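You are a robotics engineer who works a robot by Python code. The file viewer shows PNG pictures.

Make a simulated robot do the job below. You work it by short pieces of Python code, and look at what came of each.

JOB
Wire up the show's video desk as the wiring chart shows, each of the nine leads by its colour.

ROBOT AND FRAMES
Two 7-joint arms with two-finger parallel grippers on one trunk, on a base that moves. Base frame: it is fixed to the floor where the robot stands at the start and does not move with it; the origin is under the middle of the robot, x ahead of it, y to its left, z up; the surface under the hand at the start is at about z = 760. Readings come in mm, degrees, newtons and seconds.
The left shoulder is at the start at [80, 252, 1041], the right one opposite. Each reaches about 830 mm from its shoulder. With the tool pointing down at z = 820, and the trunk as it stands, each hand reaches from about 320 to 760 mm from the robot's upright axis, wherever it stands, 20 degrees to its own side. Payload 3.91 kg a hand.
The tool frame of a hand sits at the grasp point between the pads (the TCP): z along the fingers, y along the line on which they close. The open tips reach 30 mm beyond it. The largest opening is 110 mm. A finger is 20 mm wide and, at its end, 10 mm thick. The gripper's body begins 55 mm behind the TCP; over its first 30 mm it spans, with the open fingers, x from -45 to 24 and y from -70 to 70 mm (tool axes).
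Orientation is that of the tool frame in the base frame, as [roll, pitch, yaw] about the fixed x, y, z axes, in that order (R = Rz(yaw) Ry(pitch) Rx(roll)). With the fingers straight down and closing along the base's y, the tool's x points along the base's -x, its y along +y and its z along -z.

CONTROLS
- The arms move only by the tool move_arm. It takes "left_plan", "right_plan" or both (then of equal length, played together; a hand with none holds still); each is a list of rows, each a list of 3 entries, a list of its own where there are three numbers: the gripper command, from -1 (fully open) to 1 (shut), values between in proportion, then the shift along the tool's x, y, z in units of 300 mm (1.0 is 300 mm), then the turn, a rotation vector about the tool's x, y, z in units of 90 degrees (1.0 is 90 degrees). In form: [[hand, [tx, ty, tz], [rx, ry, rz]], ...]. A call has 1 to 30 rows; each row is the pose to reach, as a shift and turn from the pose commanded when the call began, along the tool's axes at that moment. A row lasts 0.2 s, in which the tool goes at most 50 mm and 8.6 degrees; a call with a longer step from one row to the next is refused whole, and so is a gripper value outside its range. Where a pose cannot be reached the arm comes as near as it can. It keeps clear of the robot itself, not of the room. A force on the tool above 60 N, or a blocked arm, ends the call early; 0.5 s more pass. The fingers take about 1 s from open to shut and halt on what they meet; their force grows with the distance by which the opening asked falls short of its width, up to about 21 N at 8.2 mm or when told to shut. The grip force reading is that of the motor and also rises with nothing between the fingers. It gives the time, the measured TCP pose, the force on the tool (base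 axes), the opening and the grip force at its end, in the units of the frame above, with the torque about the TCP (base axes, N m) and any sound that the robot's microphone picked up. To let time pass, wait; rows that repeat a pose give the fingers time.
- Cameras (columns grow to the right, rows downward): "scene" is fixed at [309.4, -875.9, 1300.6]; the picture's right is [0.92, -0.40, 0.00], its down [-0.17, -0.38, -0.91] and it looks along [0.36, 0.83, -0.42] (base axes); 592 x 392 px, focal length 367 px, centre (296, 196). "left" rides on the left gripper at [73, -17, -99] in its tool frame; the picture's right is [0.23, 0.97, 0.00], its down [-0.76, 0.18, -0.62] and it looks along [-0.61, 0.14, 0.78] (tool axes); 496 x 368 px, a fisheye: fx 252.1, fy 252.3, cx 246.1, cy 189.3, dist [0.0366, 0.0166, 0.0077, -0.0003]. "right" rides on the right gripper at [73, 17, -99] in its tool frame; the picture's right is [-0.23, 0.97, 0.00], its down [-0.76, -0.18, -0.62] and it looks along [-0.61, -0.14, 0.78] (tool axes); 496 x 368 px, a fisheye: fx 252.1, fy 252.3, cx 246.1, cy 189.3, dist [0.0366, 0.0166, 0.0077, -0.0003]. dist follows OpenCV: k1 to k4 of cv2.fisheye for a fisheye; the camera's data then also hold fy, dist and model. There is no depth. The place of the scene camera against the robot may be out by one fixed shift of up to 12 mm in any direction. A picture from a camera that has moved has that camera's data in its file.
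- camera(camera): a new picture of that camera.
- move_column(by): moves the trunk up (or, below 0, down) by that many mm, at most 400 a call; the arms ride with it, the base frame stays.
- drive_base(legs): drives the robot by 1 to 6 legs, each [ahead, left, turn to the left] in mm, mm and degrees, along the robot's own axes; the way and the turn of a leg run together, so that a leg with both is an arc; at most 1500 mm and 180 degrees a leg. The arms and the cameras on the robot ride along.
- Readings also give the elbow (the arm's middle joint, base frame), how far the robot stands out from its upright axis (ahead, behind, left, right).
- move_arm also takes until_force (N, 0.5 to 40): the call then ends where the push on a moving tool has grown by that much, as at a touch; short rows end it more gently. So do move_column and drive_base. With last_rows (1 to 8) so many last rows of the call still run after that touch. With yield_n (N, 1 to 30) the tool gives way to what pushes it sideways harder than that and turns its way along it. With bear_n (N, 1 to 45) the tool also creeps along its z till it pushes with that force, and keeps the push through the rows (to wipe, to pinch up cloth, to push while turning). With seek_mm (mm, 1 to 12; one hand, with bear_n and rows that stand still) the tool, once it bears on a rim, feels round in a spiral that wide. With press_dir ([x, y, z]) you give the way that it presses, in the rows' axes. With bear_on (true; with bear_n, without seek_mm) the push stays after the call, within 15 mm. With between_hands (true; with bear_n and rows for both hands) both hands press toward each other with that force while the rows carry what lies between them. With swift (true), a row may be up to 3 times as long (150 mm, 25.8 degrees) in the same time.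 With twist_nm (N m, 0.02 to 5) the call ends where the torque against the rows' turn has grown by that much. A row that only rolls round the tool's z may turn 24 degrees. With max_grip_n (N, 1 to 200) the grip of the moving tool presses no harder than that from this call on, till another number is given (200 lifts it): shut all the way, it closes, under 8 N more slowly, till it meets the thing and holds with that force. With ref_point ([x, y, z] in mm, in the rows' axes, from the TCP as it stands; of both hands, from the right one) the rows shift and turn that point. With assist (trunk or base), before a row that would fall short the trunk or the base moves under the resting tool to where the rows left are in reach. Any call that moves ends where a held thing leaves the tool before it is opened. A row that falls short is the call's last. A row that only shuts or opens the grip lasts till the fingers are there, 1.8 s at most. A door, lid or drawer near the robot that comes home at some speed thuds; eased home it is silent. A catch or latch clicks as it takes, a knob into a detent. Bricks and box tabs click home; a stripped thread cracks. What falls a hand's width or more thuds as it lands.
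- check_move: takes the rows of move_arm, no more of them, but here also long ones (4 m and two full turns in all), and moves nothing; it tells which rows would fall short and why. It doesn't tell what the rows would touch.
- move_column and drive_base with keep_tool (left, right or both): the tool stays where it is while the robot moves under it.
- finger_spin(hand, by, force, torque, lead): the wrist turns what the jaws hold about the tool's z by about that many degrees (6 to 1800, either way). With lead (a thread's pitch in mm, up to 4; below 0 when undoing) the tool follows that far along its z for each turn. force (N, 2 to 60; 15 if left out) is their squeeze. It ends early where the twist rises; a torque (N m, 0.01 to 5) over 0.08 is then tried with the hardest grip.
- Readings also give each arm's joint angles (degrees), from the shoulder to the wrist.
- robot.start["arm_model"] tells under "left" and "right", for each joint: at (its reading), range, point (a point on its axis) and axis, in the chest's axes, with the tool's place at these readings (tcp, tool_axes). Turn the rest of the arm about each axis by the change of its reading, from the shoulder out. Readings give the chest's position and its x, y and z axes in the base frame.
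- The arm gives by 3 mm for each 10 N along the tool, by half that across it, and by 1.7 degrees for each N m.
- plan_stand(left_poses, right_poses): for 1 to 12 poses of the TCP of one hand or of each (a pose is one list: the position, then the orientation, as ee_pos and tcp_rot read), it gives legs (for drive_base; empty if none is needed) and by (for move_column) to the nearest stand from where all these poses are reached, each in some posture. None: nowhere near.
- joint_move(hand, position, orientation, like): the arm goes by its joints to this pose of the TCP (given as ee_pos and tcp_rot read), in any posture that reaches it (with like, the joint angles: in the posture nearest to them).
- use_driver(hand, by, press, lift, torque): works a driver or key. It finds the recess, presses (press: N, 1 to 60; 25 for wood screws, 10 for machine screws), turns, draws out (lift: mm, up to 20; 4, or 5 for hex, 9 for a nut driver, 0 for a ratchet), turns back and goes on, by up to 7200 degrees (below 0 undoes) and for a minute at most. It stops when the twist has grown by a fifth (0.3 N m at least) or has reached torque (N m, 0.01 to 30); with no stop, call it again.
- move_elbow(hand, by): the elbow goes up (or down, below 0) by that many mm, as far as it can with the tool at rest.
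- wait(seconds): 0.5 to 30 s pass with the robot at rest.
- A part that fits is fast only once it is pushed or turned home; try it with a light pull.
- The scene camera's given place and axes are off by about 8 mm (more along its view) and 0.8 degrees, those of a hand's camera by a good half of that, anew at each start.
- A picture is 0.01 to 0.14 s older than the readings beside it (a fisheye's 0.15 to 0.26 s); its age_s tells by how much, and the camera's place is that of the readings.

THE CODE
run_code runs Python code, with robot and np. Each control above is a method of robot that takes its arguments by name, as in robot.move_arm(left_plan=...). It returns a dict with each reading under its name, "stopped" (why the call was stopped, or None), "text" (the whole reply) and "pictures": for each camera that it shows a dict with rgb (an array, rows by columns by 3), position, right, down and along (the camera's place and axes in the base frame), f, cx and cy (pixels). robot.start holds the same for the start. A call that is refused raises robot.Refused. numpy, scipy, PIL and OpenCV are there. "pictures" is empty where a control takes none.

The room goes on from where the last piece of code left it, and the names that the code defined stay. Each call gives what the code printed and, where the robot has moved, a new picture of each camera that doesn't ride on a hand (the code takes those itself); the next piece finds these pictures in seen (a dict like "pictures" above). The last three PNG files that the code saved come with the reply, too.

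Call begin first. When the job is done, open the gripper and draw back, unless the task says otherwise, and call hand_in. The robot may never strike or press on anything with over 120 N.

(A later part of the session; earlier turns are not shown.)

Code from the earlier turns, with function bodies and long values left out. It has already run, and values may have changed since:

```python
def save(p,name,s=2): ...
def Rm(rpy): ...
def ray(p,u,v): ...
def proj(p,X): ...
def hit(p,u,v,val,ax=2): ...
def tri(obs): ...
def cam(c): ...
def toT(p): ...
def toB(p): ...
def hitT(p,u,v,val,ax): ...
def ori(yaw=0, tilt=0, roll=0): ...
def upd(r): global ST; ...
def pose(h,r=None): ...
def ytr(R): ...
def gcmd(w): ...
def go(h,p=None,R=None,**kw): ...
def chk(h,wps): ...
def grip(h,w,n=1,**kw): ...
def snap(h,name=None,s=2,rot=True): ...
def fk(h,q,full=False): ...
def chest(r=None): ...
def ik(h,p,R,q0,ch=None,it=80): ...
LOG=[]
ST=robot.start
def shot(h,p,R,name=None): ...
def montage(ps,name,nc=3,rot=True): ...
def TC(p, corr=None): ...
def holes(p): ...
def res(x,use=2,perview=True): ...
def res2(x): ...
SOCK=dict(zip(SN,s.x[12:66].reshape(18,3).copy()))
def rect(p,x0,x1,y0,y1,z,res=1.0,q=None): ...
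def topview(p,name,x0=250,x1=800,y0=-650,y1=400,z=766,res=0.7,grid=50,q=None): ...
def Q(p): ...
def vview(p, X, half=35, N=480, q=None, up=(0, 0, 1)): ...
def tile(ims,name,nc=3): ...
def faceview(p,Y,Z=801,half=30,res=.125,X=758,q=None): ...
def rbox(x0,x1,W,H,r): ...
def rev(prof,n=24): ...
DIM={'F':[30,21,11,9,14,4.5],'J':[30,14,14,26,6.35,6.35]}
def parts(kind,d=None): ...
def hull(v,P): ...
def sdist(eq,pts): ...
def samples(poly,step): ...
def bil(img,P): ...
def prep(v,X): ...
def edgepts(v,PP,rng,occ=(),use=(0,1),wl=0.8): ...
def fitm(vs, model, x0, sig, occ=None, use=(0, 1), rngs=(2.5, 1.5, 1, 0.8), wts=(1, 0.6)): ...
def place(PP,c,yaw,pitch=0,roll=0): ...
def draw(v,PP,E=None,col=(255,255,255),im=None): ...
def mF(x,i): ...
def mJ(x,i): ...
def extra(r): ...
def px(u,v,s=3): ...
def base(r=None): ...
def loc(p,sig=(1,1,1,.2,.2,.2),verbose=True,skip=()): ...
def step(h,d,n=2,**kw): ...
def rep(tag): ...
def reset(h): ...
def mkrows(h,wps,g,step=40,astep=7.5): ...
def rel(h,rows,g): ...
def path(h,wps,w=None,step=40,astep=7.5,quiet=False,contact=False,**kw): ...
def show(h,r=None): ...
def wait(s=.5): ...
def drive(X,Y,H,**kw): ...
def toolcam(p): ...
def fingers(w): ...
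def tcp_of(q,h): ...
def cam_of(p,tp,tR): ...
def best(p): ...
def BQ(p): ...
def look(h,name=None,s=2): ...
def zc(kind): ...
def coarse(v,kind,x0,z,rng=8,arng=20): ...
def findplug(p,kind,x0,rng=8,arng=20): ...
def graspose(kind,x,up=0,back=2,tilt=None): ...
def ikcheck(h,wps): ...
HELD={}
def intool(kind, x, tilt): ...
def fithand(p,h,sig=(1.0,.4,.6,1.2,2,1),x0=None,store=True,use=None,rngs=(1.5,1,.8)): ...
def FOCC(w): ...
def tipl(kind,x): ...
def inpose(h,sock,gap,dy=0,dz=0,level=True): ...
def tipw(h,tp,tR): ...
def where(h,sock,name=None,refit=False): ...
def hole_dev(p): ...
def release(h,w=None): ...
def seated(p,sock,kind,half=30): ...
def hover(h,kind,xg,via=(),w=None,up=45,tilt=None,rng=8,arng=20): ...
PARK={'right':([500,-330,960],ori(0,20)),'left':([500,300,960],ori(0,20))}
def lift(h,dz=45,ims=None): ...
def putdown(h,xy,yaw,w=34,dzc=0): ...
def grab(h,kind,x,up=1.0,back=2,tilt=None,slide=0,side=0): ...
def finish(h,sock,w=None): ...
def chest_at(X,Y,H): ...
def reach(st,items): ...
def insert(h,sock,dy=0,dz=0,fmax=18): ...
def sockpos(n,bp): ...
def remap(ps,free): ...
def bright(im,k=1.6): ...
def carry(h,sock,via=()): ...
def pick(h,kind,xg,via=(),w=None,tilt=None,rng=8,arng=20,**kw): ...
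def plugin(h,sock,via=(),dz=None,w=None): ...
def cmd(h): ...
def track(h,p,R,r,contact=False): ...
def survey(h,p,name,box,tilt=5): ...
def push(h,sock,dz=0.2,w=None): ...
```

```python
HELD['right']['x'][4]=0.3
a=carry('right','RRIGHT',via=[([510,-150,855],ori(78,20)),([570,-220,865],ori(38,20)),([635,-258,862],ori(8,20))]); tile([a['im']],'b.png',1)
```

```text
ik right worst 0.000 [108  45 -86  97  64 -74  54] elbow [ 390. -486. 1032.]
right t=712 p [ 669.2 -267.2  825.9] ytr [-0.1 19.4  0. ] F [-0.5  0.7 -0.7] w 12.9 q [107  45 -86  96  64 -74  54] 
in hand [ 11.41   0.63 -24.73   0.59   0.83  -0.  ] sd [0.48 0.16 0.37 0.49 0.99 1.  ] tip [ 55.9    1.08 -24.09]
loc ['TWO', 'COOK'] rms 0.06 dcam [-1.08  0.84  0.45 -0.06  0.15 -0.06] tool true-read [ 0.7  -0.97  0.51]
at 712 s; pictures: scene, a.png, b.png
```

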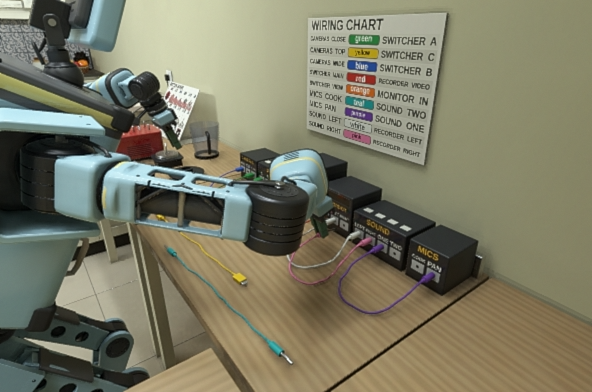

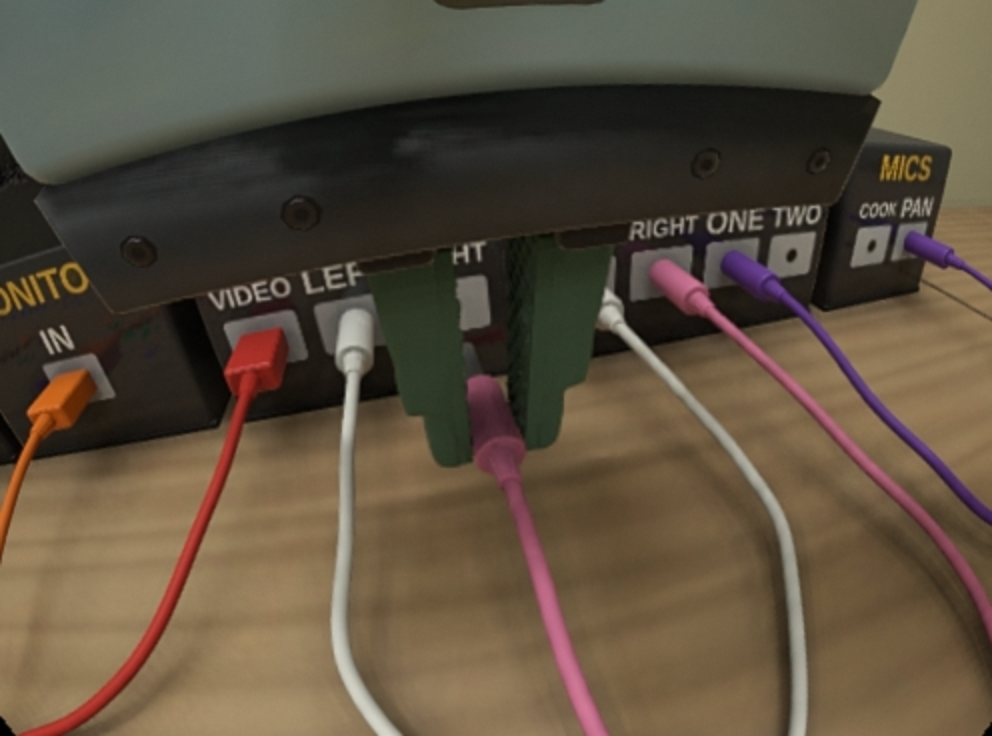

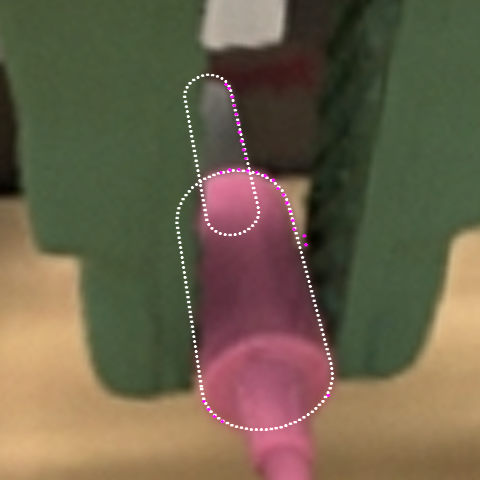

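```python
OFF={'left':np.array([0,-.3,0]),'right':np.array([0,-.35,0])}
def where(h,sock,name=None,refit=False):
    a=look(h,name); im=None
    if refit: _,im=fithand(a,h,use=(0,),store=False)
    er=tipw(h,*best(a))-SOCK[sock]; ec=tipw(h,*cmd(h))-SOCK[sock]
    print('tip-socket read',np.round(er,1),'cmd',np.round(ec,1),'F',np.round(toT(ST[h+'_mean force']),1),'w',ST[h+'_width']); a['e']=er;a['er']=er;a['im']=im
    return a
def insert(h,sock,dy=0,dz=0,fmax=17):
    kind=HELD[h]['kind']; full=DIM[kind][3]; off=OFF[h]
    p,R=inpose(h,sock,4,dy,dz); go(h,p-off,R,step=8,quiet=True)
    a=where(h,sock); g=-2.0; ok=False
    for i in range(24):
        p,_=inpose(h,sock,g,dy,dz); r=go(h,p-off,R,step=1.5,contact=True,quiet=True)
        a=where(h,sock); F=-toT(ST[h+'_mean force'])[0]; d=a['e'][0]
        if r['stopped']: print(r['stopped']); break
        if F>(9 if kind=='F' else 6) and d<2.0: print('on the rim'); break
        if F>fmax: ok=d>full-1.5; break
        g-=2.0 if (kind=='F' or F>7 or d<3 or d>full-8) else 4.0
    a=where(h,sock,'a.png',True); print('seated' if ok else 'NOT seated'); return ok,a
HELD['right']['x'][4]=0.5
push('right','RRIGHT',dz=0,w=22)
```

```text
tip-socket read [-5.2 -1.  -0.4] cmd [-4.2  0.2  0.1] F [-0.1  0.1 -0.1] w 12.9
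tip-socket read [ 2.   0.2 -0.6] cmd [2.  0.4 0. ] F [-0.1  0.1  0. ] w 12.9
tip-socket read [3.4 0.2 0.8] cmd [4.  0.4 0. ] F [-2.3  0.   1.2] w 12.9
tip-socket read [ 6.9 -0.1 -0.1] cmd [8.  0.4 0. ] F [-1.5  1.4  1.7] w 12.9
tip-socket read [11.6 -0.6  0.6] cmd [12.   0.4  0. ] F [-2.7  1.6  2.3] w 12.9
tip-socket read [16.1  0.3  0.8] cmd [16.   0.4  0. ] F [-3.1  0.8  2. ] w 12.9
tip-socket read [17.8  0.3  0.6] cmd [20.   0.4  0. ] F [-4.2  1.1  2.1] w 12.9
tip-socket read [20.   1.1  0.2] cmd [24.   0.4  0. ] F [-10.5   1.6   3.1] w 12.9
tip-socket read [23.4  0.8  0.4] cmd [26.   0.4  0. ] F [-8.9  1.2  2.4] w 12.9
tip-socket read [24.5  0.5  0.6] cmd [28.   0.4  0. ] F [-9.2  2.   1.8] w 12.9
tip-socket read [27.5 -0.2  1. ] cmd [30.   0.4  0. ] F [-9.   0.8  2.4] w 12.9
   >> heard: snap
tip-socket read [28.6  0.9  0.6] cmd [32.   0.4  0. ] F [-9.   1.4  2.1] w 12.9
tip-socket read [30.4  0.6 -0.1] cmd [34.   0.4  0. ] F [-10.8   1.7   2.7] w 12.9
tip-socket read [30.3  0.9 -0.1] cmd [36.   0.4  0. ] F [-15.2   1.2   3.3] w 12.9
tip-socket read [30.4  1.   0. ] cmd [38.   0.4  0. ] F [-19.8   1.7   3.6] w 12.9
in hand [ 10.85   0.57 -24.61  -0.21   2.81   0.01] sd [0.6  0.16 0.47 0.68 1.32 1.  ] tip [ 55.3    0.4  -22.43]
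tip-socket read [30.4  1.  -0. ] cmd [38.   0.4  0. ] F [-20.2   1.5   3.4] w 12.9
seated
right t=734 p [ 734.2 -265.5  825.8] ytr [-0.3 19.1  0.1] F [-5.4  1.   1.6] w 12.9 q [109  36 -85  78  68 -72  44] 
right t=738 p [ 711.3 -266.7  875.8] ytr [-0.8 19.4  0.1] F [ 0.2  0.3 -0.1] w 21.6 q [112  41 -82  87  69 -78  48] 
loc ['TWO', 'COOK'] rms 0.05 dcam [-2.04 -0.32  0.17  0.08  0.04  0.02] tool true-read [-0.56 -1.82 -0.66]
RRIGHT gap -0.2 [-0.77  0.2   0.79 -0.06  0.29] sd 0.43
at 738 s; pictures: scene, a.png, b.png
```

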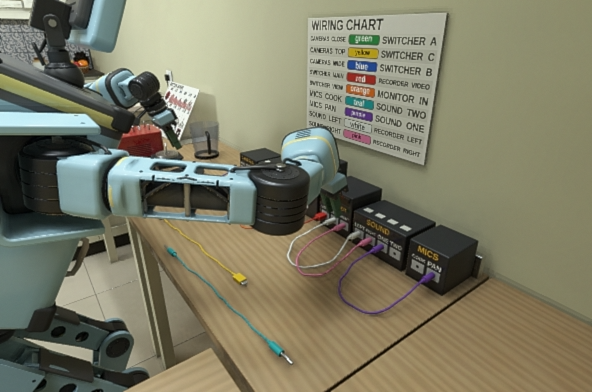

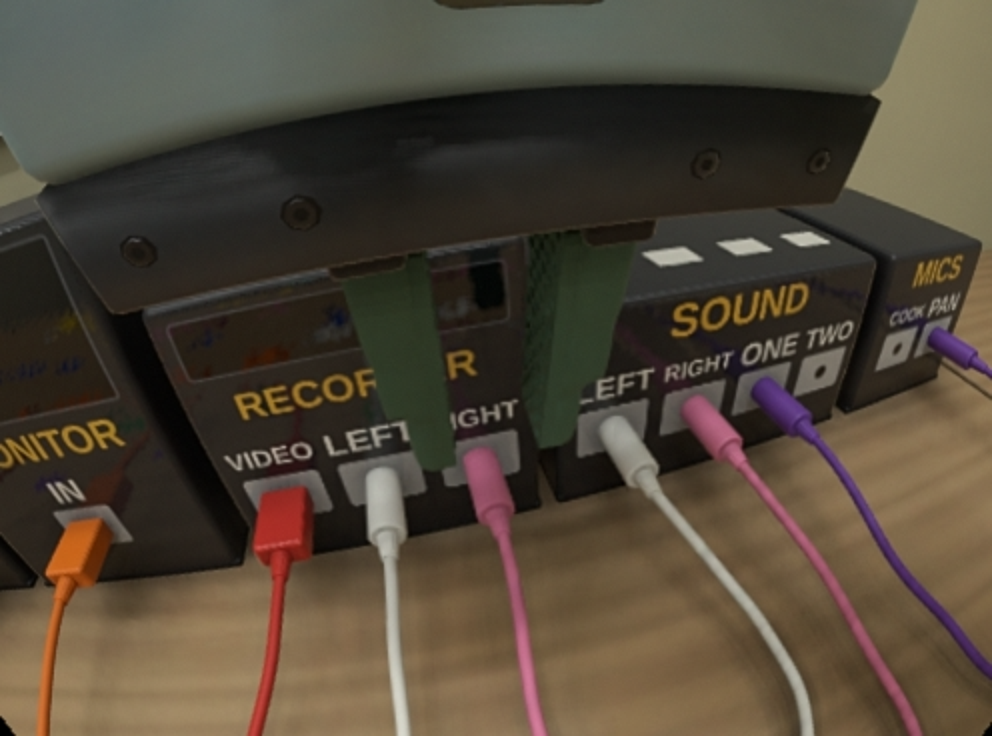

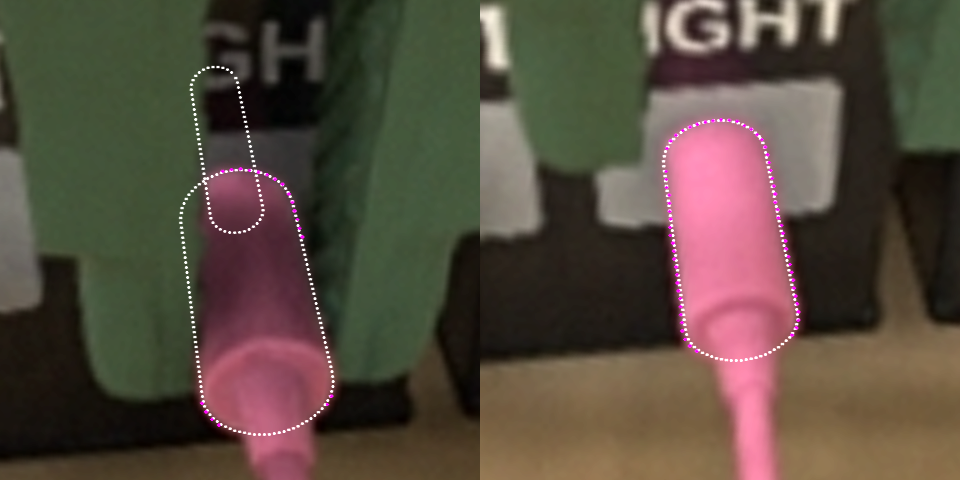

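```python
ps=[LOG[-1]]
path('right',[([670,-400,890],ori(0,25))],w=110); ps.append(look('right'))
go('right',[680,-480,880],ori(0,25)); ps.append(look('right'))
go('right',[660,-540,880],ori(15,25)); ps.append(look('right'))
go('right',[670,-430,880],ori(-15,25)); ps.append(look('right'))
remap(ps,['SND','MIC']); print(SOCK['TWO'],SOCK['COOK'])
go('right',*PARK['right'])
ps=[]
path('left',[([670,260,890],ori(0,25))],w=110); ps.append(look('left'))
go('left',[660,170,890],ori(0,25)); ps.append(look('left'))
go('left',[670,90,890],ori(0,25)); ps.append(look('left'))
go('left',[650,200,890],ori(-15,25)); ps.append(look('left'))
remap(ps,['CAM','SW']); print(SOCK['TOP'],SOCK['C'])
go('left',*PARK['left'])
items=[('left',*graspose('F',[384,160,96]),'yeL'),('right',*graspose('F',[384,160,96]),'yeL'),('right',*graspose('J',[385,-492,-85]),'teR'),('right',*graspose('J',[340,-60,98]),'teL'),('left',SOCK['TOP']+[-25,0,27],ori(0,22),'TOP'),('right',SOCK['TOP']+[-25,0,27],ori(0,22),'TOP')]
for st in [(70,-16,0),(10,-60,12),(0,-100,15),(70,120,10)]: reach(st,items)
```

```text
right t=739 p [ 671.8 -400.4  889.5] ytr [ 0.1 24.9  0.5] F [-0.3 -0.2  0.2] w 109.6 q [109  62 -79  97  70 -70  37] 
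right t=741 p [ 680.9 -480.9  879.4] ytr [ 0.  24.9  0.5] F [ 0.7 -0.3 -0.7] w 109.6 q [110  66 -81  87  77 -66  22] 
right t=742 p [ 660.4 -538.7  879.9] ytr [15.2 25.4 -0. ] F [-0.2  0.3  0.7] w 109.6 q [107  71 -78  80  89 -64  -8] 
right t=744 p [ 669.8 -430.   880.3] ytr [-15.3  25.2  -0.1] F [-0.1 -1.1 -0.4] w 109.6 q [108  62 -80  96  65 -73  52] 
SND moved [1.21 0.25 0.34] sd [0.83 0.37 0.67] n 5
MIC moved [ 1.07 -1.05 -0.04] sd [0.57 0.4  0.7 ] n 4
rms 0.0059332124466188975
[ 759.57 -443.27  801.89] [ 758.99 -509.2   802.05]
right t=746 p [ 501.2 -330.3  958.5] ytr [-0.2 20.   0. ] F [ 1.2  0.2 -0.6] w 109.6 q [116  74 -74 134  80 -89  60] 
left t=748 p [669.7 259.7 891.1] ytr [ 0.2 24.7  0. ] F [ 0.1 -0.   0.3] w 110.1 q [109  51 -78 102  64 -78  51] 
left t=749 p [659.7 169.7 891. ] ytr [ 0.2 24.9  0.2] F [0.3 0.2 0.4] w 110.1 q [110  40 -80 104  61 -83  63] 
left t=751 p [668.2  89.8 890.7] ytr [ 0.2 24.8  0.1] F [-0.5  0.2  0.8] w 110.1 q [111  28 -81  97  59 -86  68] 
left t=753 p [650.1 198.4 888.9] ytr [-15.1  25.1  -0. ] F [-0.5  0.3  0.3] w 110.1 q [109  48 -79 106  66 -76  44] 
CAM moved [-0.25 -0.81  0.43] sd [0.72 0.48 0.7 ] n 3
SW moved [-0.02 -0.12  0.08] sd [0.7  0.49 0.7 ] n 3
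rms 0.006006896871825876
[757.3  265.68 800.67] [757.69  86.03 800.98]
left t=755 p [497.9 299.1 956. ] ytr [-0.1 20.1 -0.1] F [ 0.2 -0.3 -0.6] w 110.1 q [113  75 -72 135  79 -89  59] 
   (70, -16, 0) yeL left 0.286 [  80   39  -73  131   61 -114  171] [357. 424. 915.]
   (70, -16, 0) yeL right 0.000 [104  -3 -98 104  68 -66  13] [ 458. -225.  991.]
   (70, -16, 0) teR right 0.001 [ 98  92 -93 135  56 -85 134] [ 158. -602. 1079.]
   (70, -16, 0) teL right 0.001 [ 98  36 -97 140  61 -72   8] [ 405. -440.  976.]
   (70, -16, 0) TOP left 0.000 [105  42 -79  81  64 -71  41] [ 403.  434. 1020.]
   (70, -16, 0) TOP right 0.556 [107 -22 -88  37  55 -61  68] [ 436. -117. 1044.]
   (10, -60, 12) yeL left 0.004 [  98   24  -87  113   65 -114  171] [291. 368. 967.]
   (10, -60, 12) yeL right 0.000 [105   5 -94  98  70 -65  10] [ 447. -227.  995.]
   (10, -60, 12) teR right 0.000 [ 98  98 -95 135  58 -84 141] [ 185. -622. 1093.]
   (10, -60, 12) teL right 0.000 [100  42 -95 137  62 -69  10] [ 417. -437.  990.]
   (10, -60, 12) TOP left 0.001 [111   3 -76  19  73 -63   4] [ 354.  257. 1038.]
   (10, -60, 12) TOP right 0.524 [ 113  -22 -101   22   72  -52   63] [ 387.  -83. 1033.]
   (0, -100, 15) yeL left 0.000 [  98   26  -85  110   62 -113  163] [253. 351. 969.]
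   (0, -100, 15) yeL right 0.000 [105   2 -93  91  71 -65   9] [ 441. -228.  996.]
   (0, -100, 15) teR right 0.000 [ 97  96 -95 138  58 -86 148] [ 215. -650. 1088.]
   (0, -100, 15) teL right 0.000 [101  38 -95 133  62 -69  14] [ 435. -433.  990.]
   (0, -100, 15) TOP left 0.139 [111   3 -83  18  80 -60   1] [ 335.  192. 1044.]
   (0, -100, 15) TOP right 0.609 [109 -22 -82  19  53 -52  61] [ 379. -103. 1039.]
   (70, 120, 10) yeL left 0.322 [  91    0  -86  100   65 -114  171] [389. 402. 927.]
   (70, 120, 10) yeL right 0.000 [100  32 -96 134  59 -69  17] [ 484. -219.  980.]
   (70, 120, 10) teR right 0.000 [ 104  119 -103  119   61  -66  106] [ 109. -440. 1120.]
   (70, 120, 10) teL right 0.211 [ 77  81 -80 143  78 -58 -32] [ 301. -425. 1037.]
   (70, 120, 10) TOP left 0.000 [108   8 -82  61  61 -73  45] [ 416.  453. 1017.]
   (70, 120, 10) TOP right 0.000 [110  -8 -86  43  59 -76  64] [ 488.   12. 1031.]
at 755 s; pictures: scene
```

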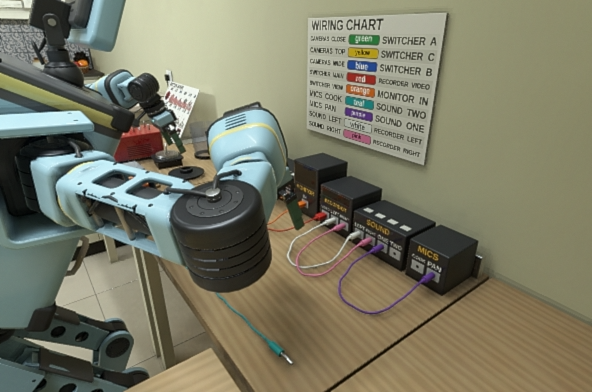

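```python
SOCK['TOP']=np.array([758.2,265.55,800.67]); SOCK['C']=np.array([758.6,86.0,800.98])
go('left',[540,350,980],ori(0,20))
grip('right',34)
a=pick('right','F',[384,160,96],via=[([470,-100,920],ori(50,20)),([420,80,900],ori(90,22))])
```

```text
left t=756 p [540.3 351.2 980.9] ytr [-0.2 20.  -0.2] F [ 0.4  0.9 -0.9] w 110.1 q [114  76 -69 122  82 -89  45] 
right t=756 p [ 501.5 -330.   958.9] ytr [-0.1 19.8  0.2] F [-0.   0.1  0.2] w 34.5 q [117  74 -76 134  80 -89  60] 
ik right worst 0.000 [107  -2 -93 106  72 -70  13] elbow [ 463. -224. 1011.]
right t=761 p [383.7 146.3 837.7] ytr [96.  21.9  0. ] F [-0.8  0.1  1. ] w 34.5 q [107  -3 -92 106  72 -71  14] 
plug at [381.82 159.61 766.95  95.89  -0.12] sd [0.06 0.24 0.23 0.34 0.5 ]
right t=764 p [381.5 144.8 793.7] ytr [96.  21.9  0. ] F [-0.3 -0.1 -0.2] w 34.5 q [104  -3 -97 104  67 -67  13] 
plug at [381.95 159.6  766.99  95.92   0.11] sd [0.06 0.33 0.22 0.37 0.51]
right t=765 p [383.5 145.3 793.9] ytr [96.  21.9 -0.1] F [-0.2 -0.3  0.2] w 19.0 q [104  -2 -97 104  68 -67  13] 
predicted in hand [ 14.33  -0.01 -26.21]
in hand [ 15.17   0.36 -25.89   0.13   1.07   0.03] sd [0.57 0.17 0.44 0.72 0.77 0.83] tip [ 39.21   0.41 -25.44]
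right t=767 p [383.5 145.5 837.1] ytr [96.  21.9  0. ] F [0.9 0.1 0. ] w 19.0 q [107  -3 -92 106  72 -71  14] 
in hand [ 15.48   0.42 -25.91   0.28   0.41   0.06] sd [0.57 0.18 0.44 0.74 0.76 0.83] tip [ 39.53   0.54 -25.74]
in hand [ 15.56   0.44 -25.95   0.35   0.37   0.13] sd [0.57 0.18 0.44 0.74 0.76 0.83] tip [ 39.61   0.59 -25.8 ]
at 767 s; pictures: scene, a.png, b.png
```

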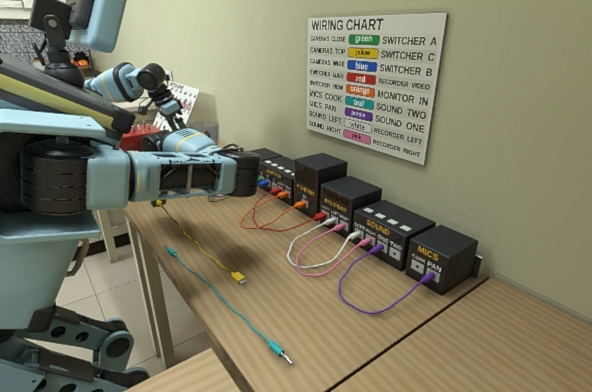

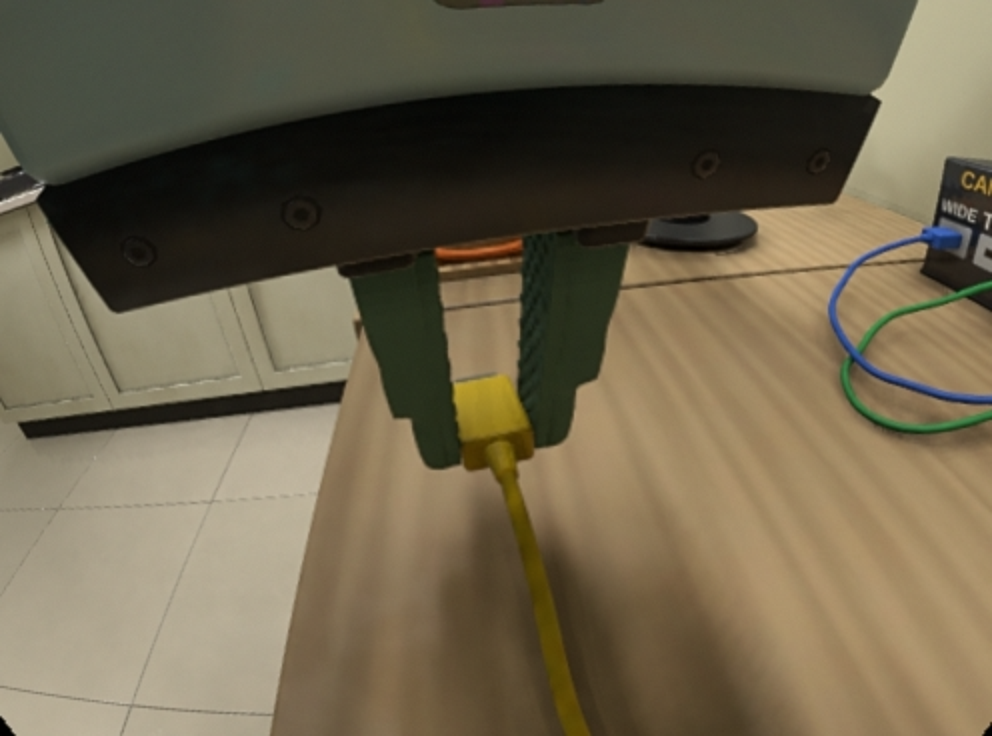

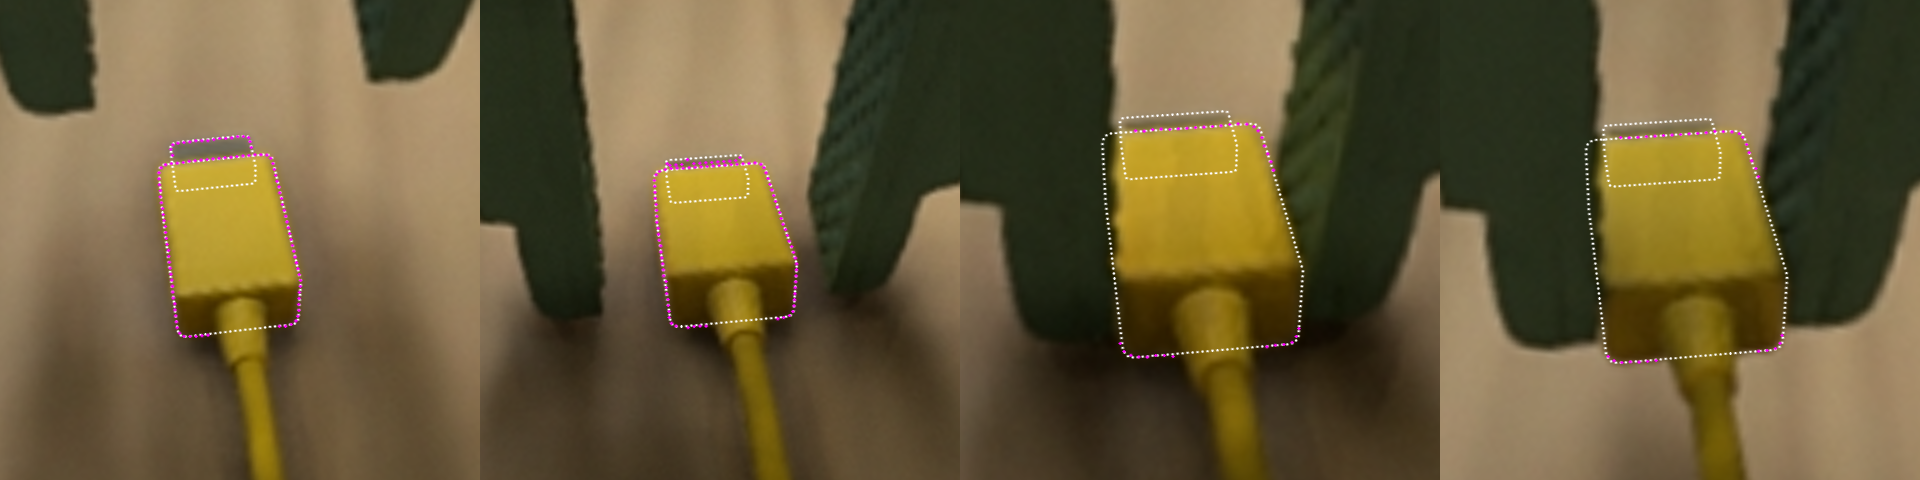

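```python
p,R=graspose('F',[485,190,70],up=30)
if ikcheck('right',[(p,R)])<0.02:
    putdown('right',(485,190),70)
    path('right',[([470,100,900],ori(60,20)),([480,-150,940],ori(20,20)),PARK['right']])
    grip('left',34)
    a=pick('left','F',[486,192,72],via=[([510,260,920],ori(40,20))],rng=10)
```

```text
ik right worst 0.000 [106  -8 -91  88  66 -70  27] elbow [ 457. -198. 1005.]
right t=772 p [481.1 177.4 793.2] ytr [70.2 22.1  0.2] F [0.6 0.2 0.3] w 19.0 q [104  -7 -94  86  64 -68  27] 
right t=772 p [481.1 177.4 793.1] ytr [70.2 22.1  0.2] F [ 0.1 -0.2 -0.4] w 34.1 q [104  -7 -94  86  64 -68  27] 
right t=773 p [481.3 176.3 832.8] ytr [70.2 22.1  0.2] F [ 0.6 -0.  -0.3] w 34.1 q [108  -7 -91  89  67 -71  27] 
right t=777 p [ 500.1 -328.2  960. ] ytr [ 0.1 20.   0.2] F [-0.1  0.2 -0.7] w 34.1 q [114  73 -72 134  80 -90  60] 
left t=778 p [540.1 351.7 980.3] ytr [-0.2 20.1 -0.2] F [-0.  -0.1 -0.2] w 34.3 q [118  76 -73 123  83 -88  46] 
ik left worst 0.001 [ 106   38  -88  125   68 -111  157] elbow [ 412.  417. 1016.]
left t=781 p [483.1 181.7 837.2] ytr [72.2 22.1 -0.1] F [ 0.6 -0.4 -0.3] w 34.3 q [ 119   37 -103  125   74 -100  161] 
plug at [483.55 190.99 767.09  69.75  -0.06] sd [0.07 0.23 0.23 0.36 0.49]
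left t=783 p [479.9 178.4 792.9] ytr [69.8 22.   0.1] F [-0.3 -0.7 -1. ] w 34.3 q [ 115   36 -107  124   67  -97  160] 
plug at [485.4  191.43 767.14  69.45  -0.11] sd [0.11 0.32 0.23 0.4  0.43]
left t=784 p [479.8 178.5 792.9] ytr [69.7 22.   0. ] F [-0.1  0.  -0.1] w 19.2 q [ 115   36 -107  124   67  -97  160] 
predicted in hand [ 14.18  -0.83 -26.26]
in hand [ 14.07   0.45 -26.21   0.22  -0.38  -0.13] sd [0.56 0.17 0.44 0.7  0.75 0.81] tip [ 38.12   0.54 -26.37]
left t=786 p [480.1 180.2 838.8] ytr [69.7 22.   0. ] F [-0.5  0.  -0.3] w 19.2 q [ 121   38 -104  126   74 -100  160] 
in hand [ 14.29   0.37 -26.3    0.1   -1.03  -0.35] sd [0.56 0.16 0.44 0.68 0.73 0.8 ] tip [ 38.34   0.41 -26.73]
in hand [ 14.37   0.33 -26.36   0.02  -1.07  -0.57] sd [0.56 0.17 0.44 0.67 0.72 0.8 ] tip [ 38.41   0.34 -26.81]
at 787 s; pictures: scene, a.png, b.png
```

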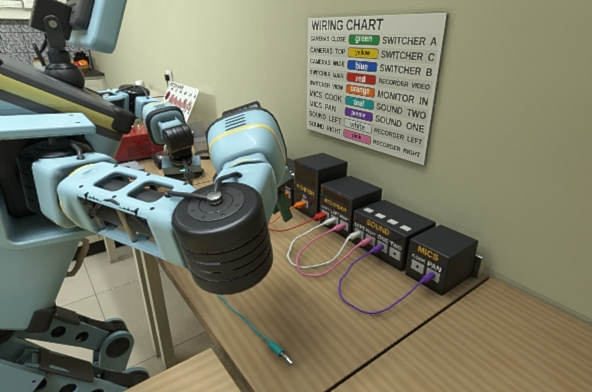

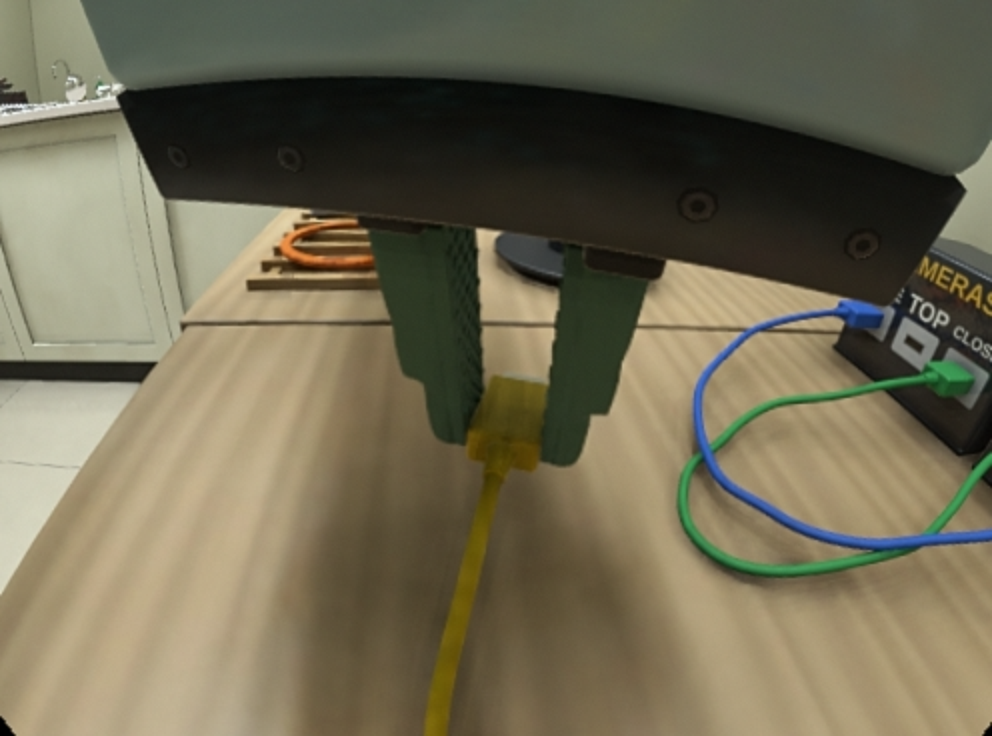

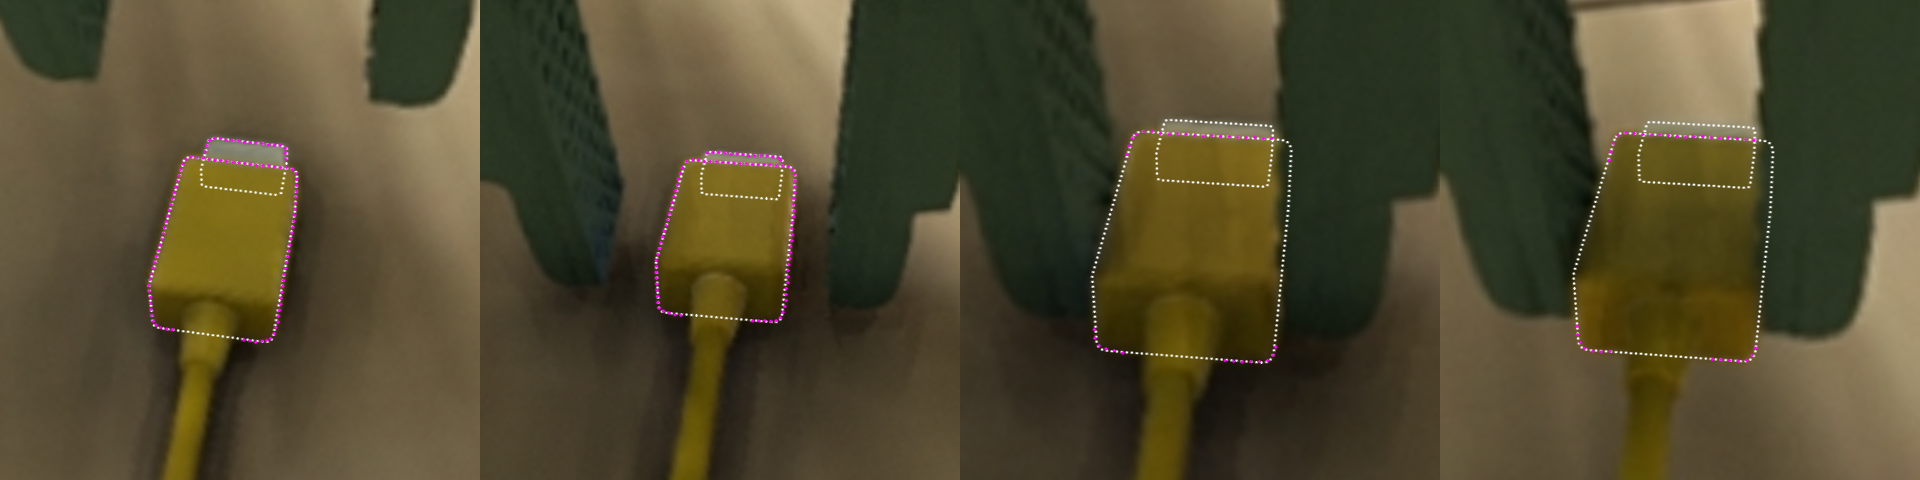

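```python
a=carry('left','TOP',via=[([510,250,880],ori(60,22)),([590,275,905],ori(30,22)),([660,268,885],ori(8,22))]); tile([a['im']],'b.png',1)
```

```text
ik left worst 0.000 [ 121   46 -104   92   71  -61   52] elbow [ 394.  454. 1078.]
left t=791 p [698.6 264.5 827.6] ytr [-0.  23.2  0.4] F [-0.5 -0.4 -1.2] w 19.2 q [ 120   46 -104   92   70  -61   52] 
in hand [ 14.2    0.47 -26.16   0.35   0.17  -0.35] sd [0.44 0.15 0.35 0.66 0.67 0.79] tip [ 38.25   0.61 -26.09]
no sockets seen
at 791 s; pictures: scene, a.png, b.png
```

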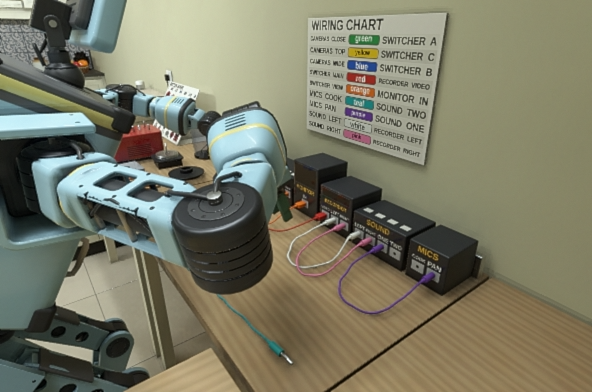

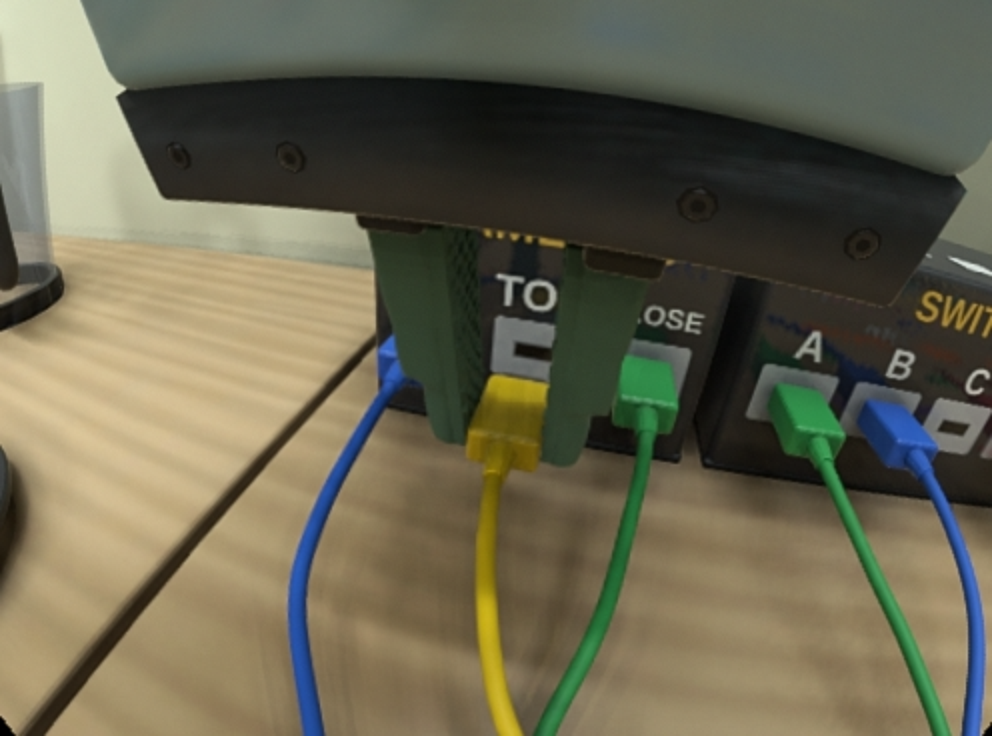

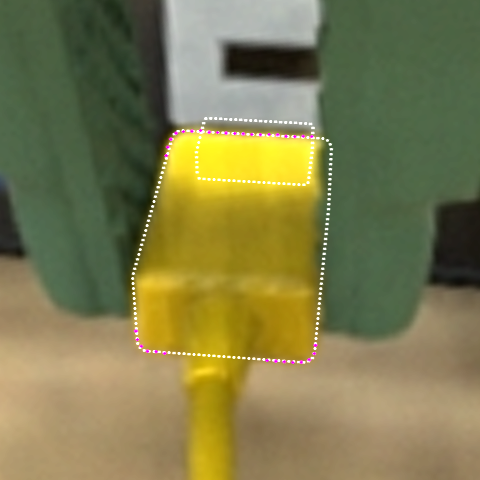

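```python
push('left','TOP',dz=0.4,w=26)
```

```text
tip-socket read [-3.3  0.2  0.6] cmd [-3.8  0.2  0.4] F [ 0.2 -0.  -0.1] w 19.2
tip-socket read [ 0.7 -0.   1.4] cmd [2.  0.3 0.4] F [-3.1  0.3  1.8] w 19.2
tip-socket read [2.9 0.4 0.4] cmd [4.  0.3 0.4] F [-4.6  0.9  0.5] w 19.2
tip-socket read [4.4 1.  0.7] cmd [6.  0.3 0.4] F [-6.4  1.1  1.1] w 19.2
tip-socket read [4.5 0.8 0. ] cmd [8.  0.3 0.4] F [-8.5  1.2  1.2] w 19.2
tip-socket read [5.1 0.3 0.8] cmd [10.   0.3  0.4] F [-10.8   0.4  -0.3] w 19.2
   >> heard: snap
tip-socket read [8.5 0.8 0.5] cmd [12.   0.3  0.4] F [-8.9  1.1  1. ] w 19.2
tip-socket read [9.3 1.  0.7] cmd [14.   0.3  0.4] F [-12.8   1.4   1.8] w 19.1
tip-socket read [9.7 0.8 0.6] cmd [16.   0.3  0.4] F [-16.3   2.3   2.4] w 18.8
tip-socket read [9.9 1.1 0.5] cmd [18.   0.3  0.4] F [-22.9   2.1   2.9] w 19.0
in hand [ 13.83   0.42 -26.14   0.06   1.31  -0.53] sd [0.56 0.17 0.44 0.69 0.78 0.81] tip [ 37.87   0.44 -25.59]
tip-socket read [9.9 1.1 0.4] cmd [18.   0.3  0.4] F [-22.7   2.1   3.4] w 19.0
seated
left t=805 p [730.1 265.9 828.3] ytr [-0.3 21.3  0.3] F [-7.7  1.6  0.9] w 19.0 q [ 119   41 -103   80   76  -61   45] 
left t=809 p [707.9 264.  878. ] ytr [-0.1 21.6  0.1] F [ 1.1 -0.6 -0.2] w 26.1 q [ 124   46 -100   89   76  -67   48] 
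loc ['C'] rms 0.00 dcam [ 0.18 -0.02  0.18 -0.01  0.05  0.01] tool true-read [ 0.09  0.3  -0.12]
TOP gap -0.2 [ 0.43  0.14 -0.33 -0.49 -1.49] sd 0.39
at 810 s; pictures: scene, a.png, b.png
```

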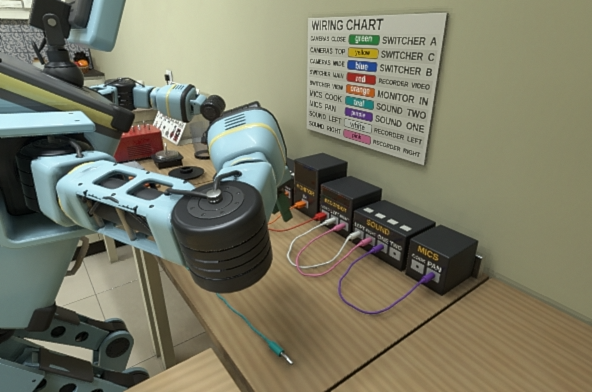

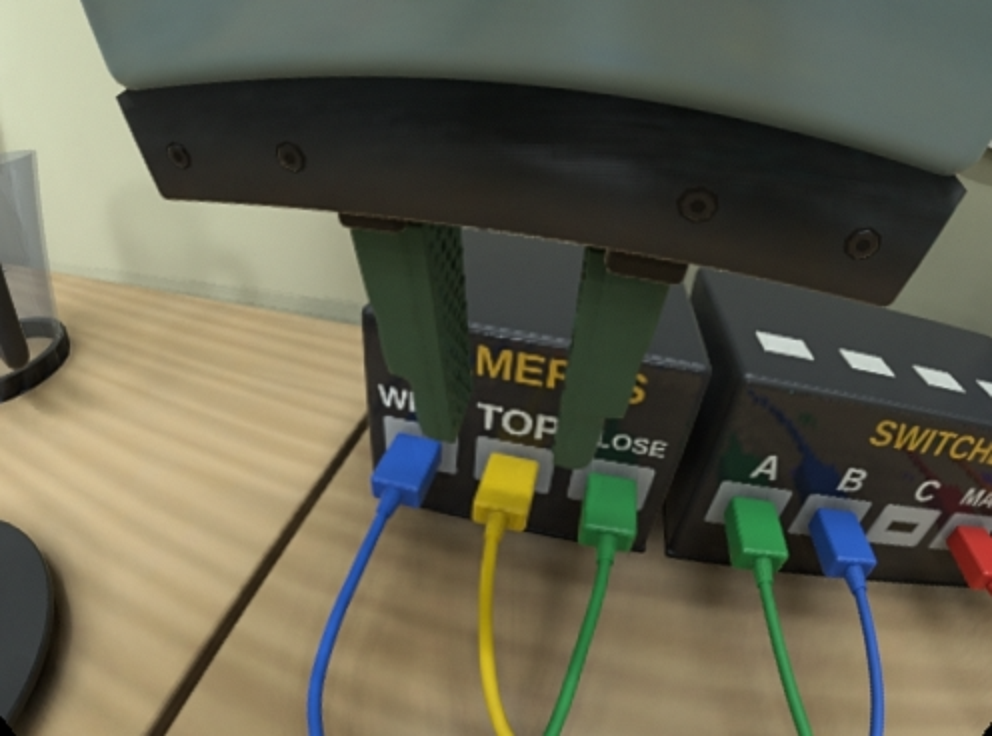

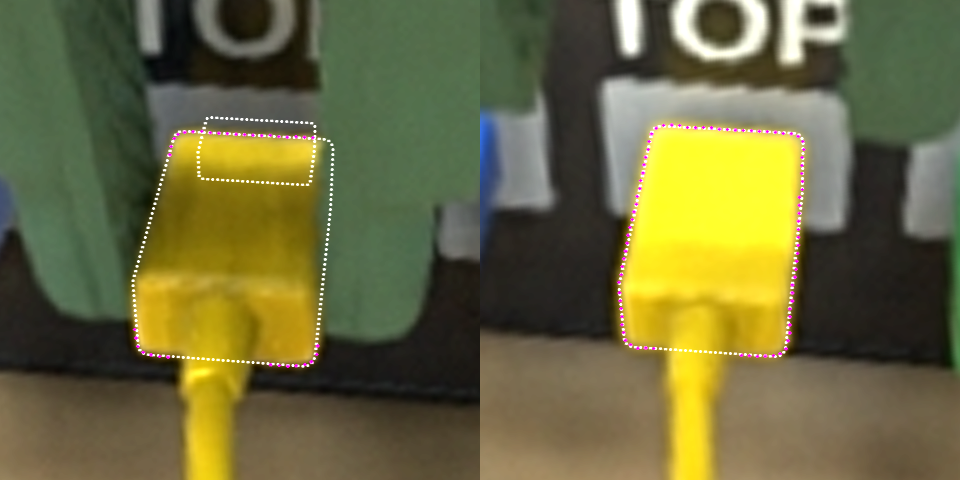

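```python
go('left',[640,250,920],ori(0,20))
a=survey('left',[420,30,950],'a.png',(330,760,-250,340),tilt=0)
```

```text
left t=811 p [641.1 253.  921.9] ytr [-0.2 20.3  0.1] F [-1.4 -0.6  0.4] w 26.1 q [128  52 -98 106  77 -75  56] 
left t=813 p [421.1  30.5 951. ] ytr [0.2 0.1 0.2] F [ 0.4 -0.2 -1.7] w 109.1 q [129  23 -88 125  99 -90 102]
at 814 s; pictures: scene, a.png
```

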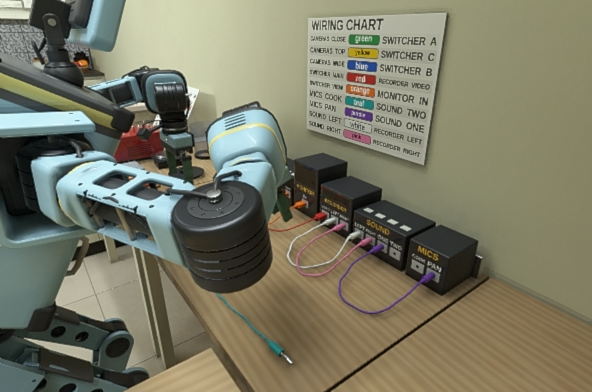

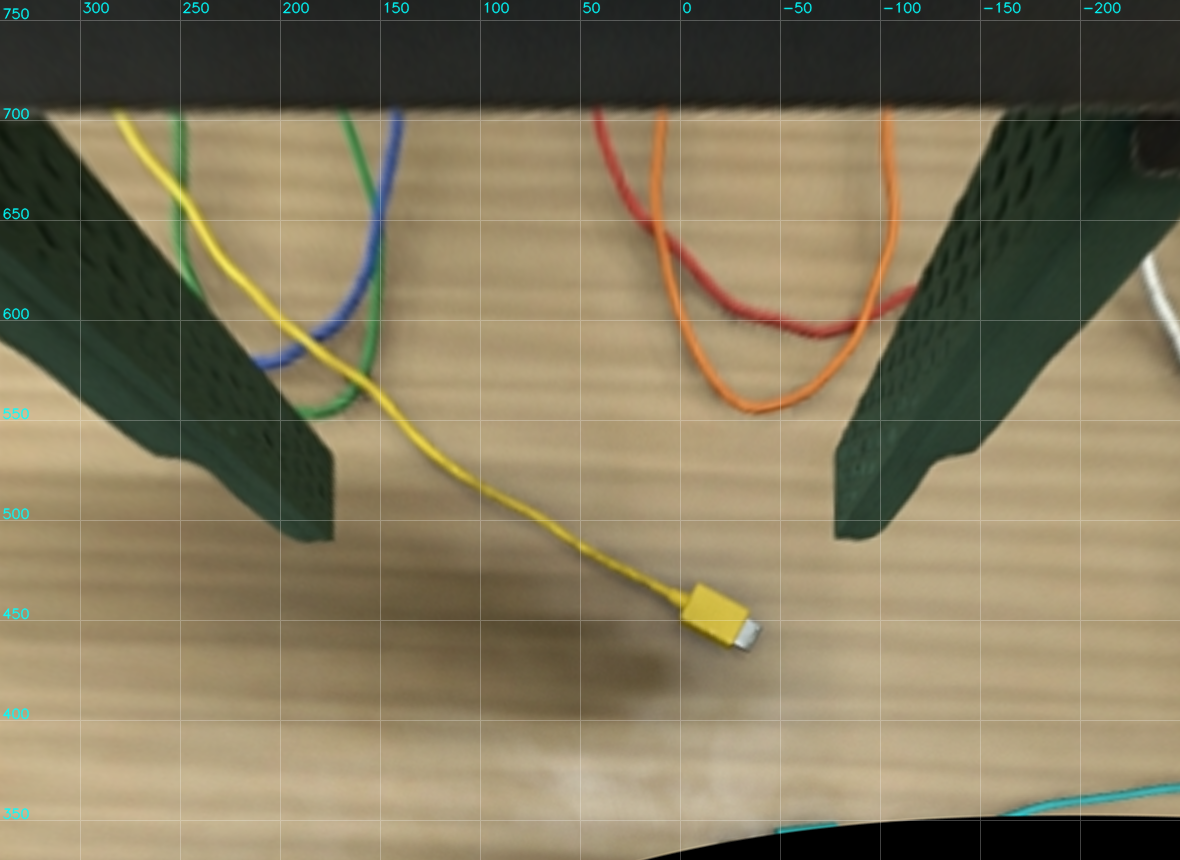

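```python
a=pick('left','F',[452,-17,-119],via=[([450,20,915],ori(-60,14))])
```

```text
ik left worst 0.001 [110  28 -92 114  91 -69 -35] elbow [ 447.  361. 1033.]
left t=818 p [457.7  -7.6 838.3] ytr [-118.8   22.1    0. ] F [ 0.1 -0.7  0. ] w 33.5 q [114  27 -96 114  94 -66 -35] 
plug at [ 451.05  -19.91  767.01 -118.52   -0.18] sd [0.11 0.22 0.23 0.34 0.5 ]
left t=821 p [459.4  -8.5 793.1] ytr [-118.8   22.1    0. ] F [-0.3 -0.2 -1.3] w 33.5 q [110  26 -98 111  89 -63 -36] 
plug at [ 452.56  -18.1   767.   -118.27   -0.28] sd [0.14 0.29 0.22 0.36 0.47]
left t=822 p [459.4  -8.5 793.1] ytr [-118.5   22.1    0. ] F [ 0.1 -0.  -0.3] w 19.1 q [110  26 -98 111  88 -63 -36] 
predicted in hand [ 11.39  -1.36 -26.06]
in hand [ 11.62   0.36 -25.72  -0.27   0.39  -0.29] sd [0.55 0.17 0.44 0.72 0.78 0.81] tip [ 35.67   0.25 -25.56]
left t=824 p [456.5  -8.3 838.9] ytr [-118.4   22.1    0. ] F [ 1.1 -0.5 -1. ] w 19.1 q [114  27 -96 114  93 -66 -34] 
in hand [ 11.84   0.35 -25.78  -0.67   0.21  -0.37] sd [0.54 0.16 0.43 0.7  0.76 0.81] tip [ 35.88   0.07 -25.7 ]
in hand [ 11.91   0.36 -25.84  -0.8    0.26  -0.5 ] sd [0.54 0.16 0.43 0.69 0.75 0.8 ] tip [ 35.96   0.02 -25.73]
at 824 s; pictures: scene, a.png, b.png
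```

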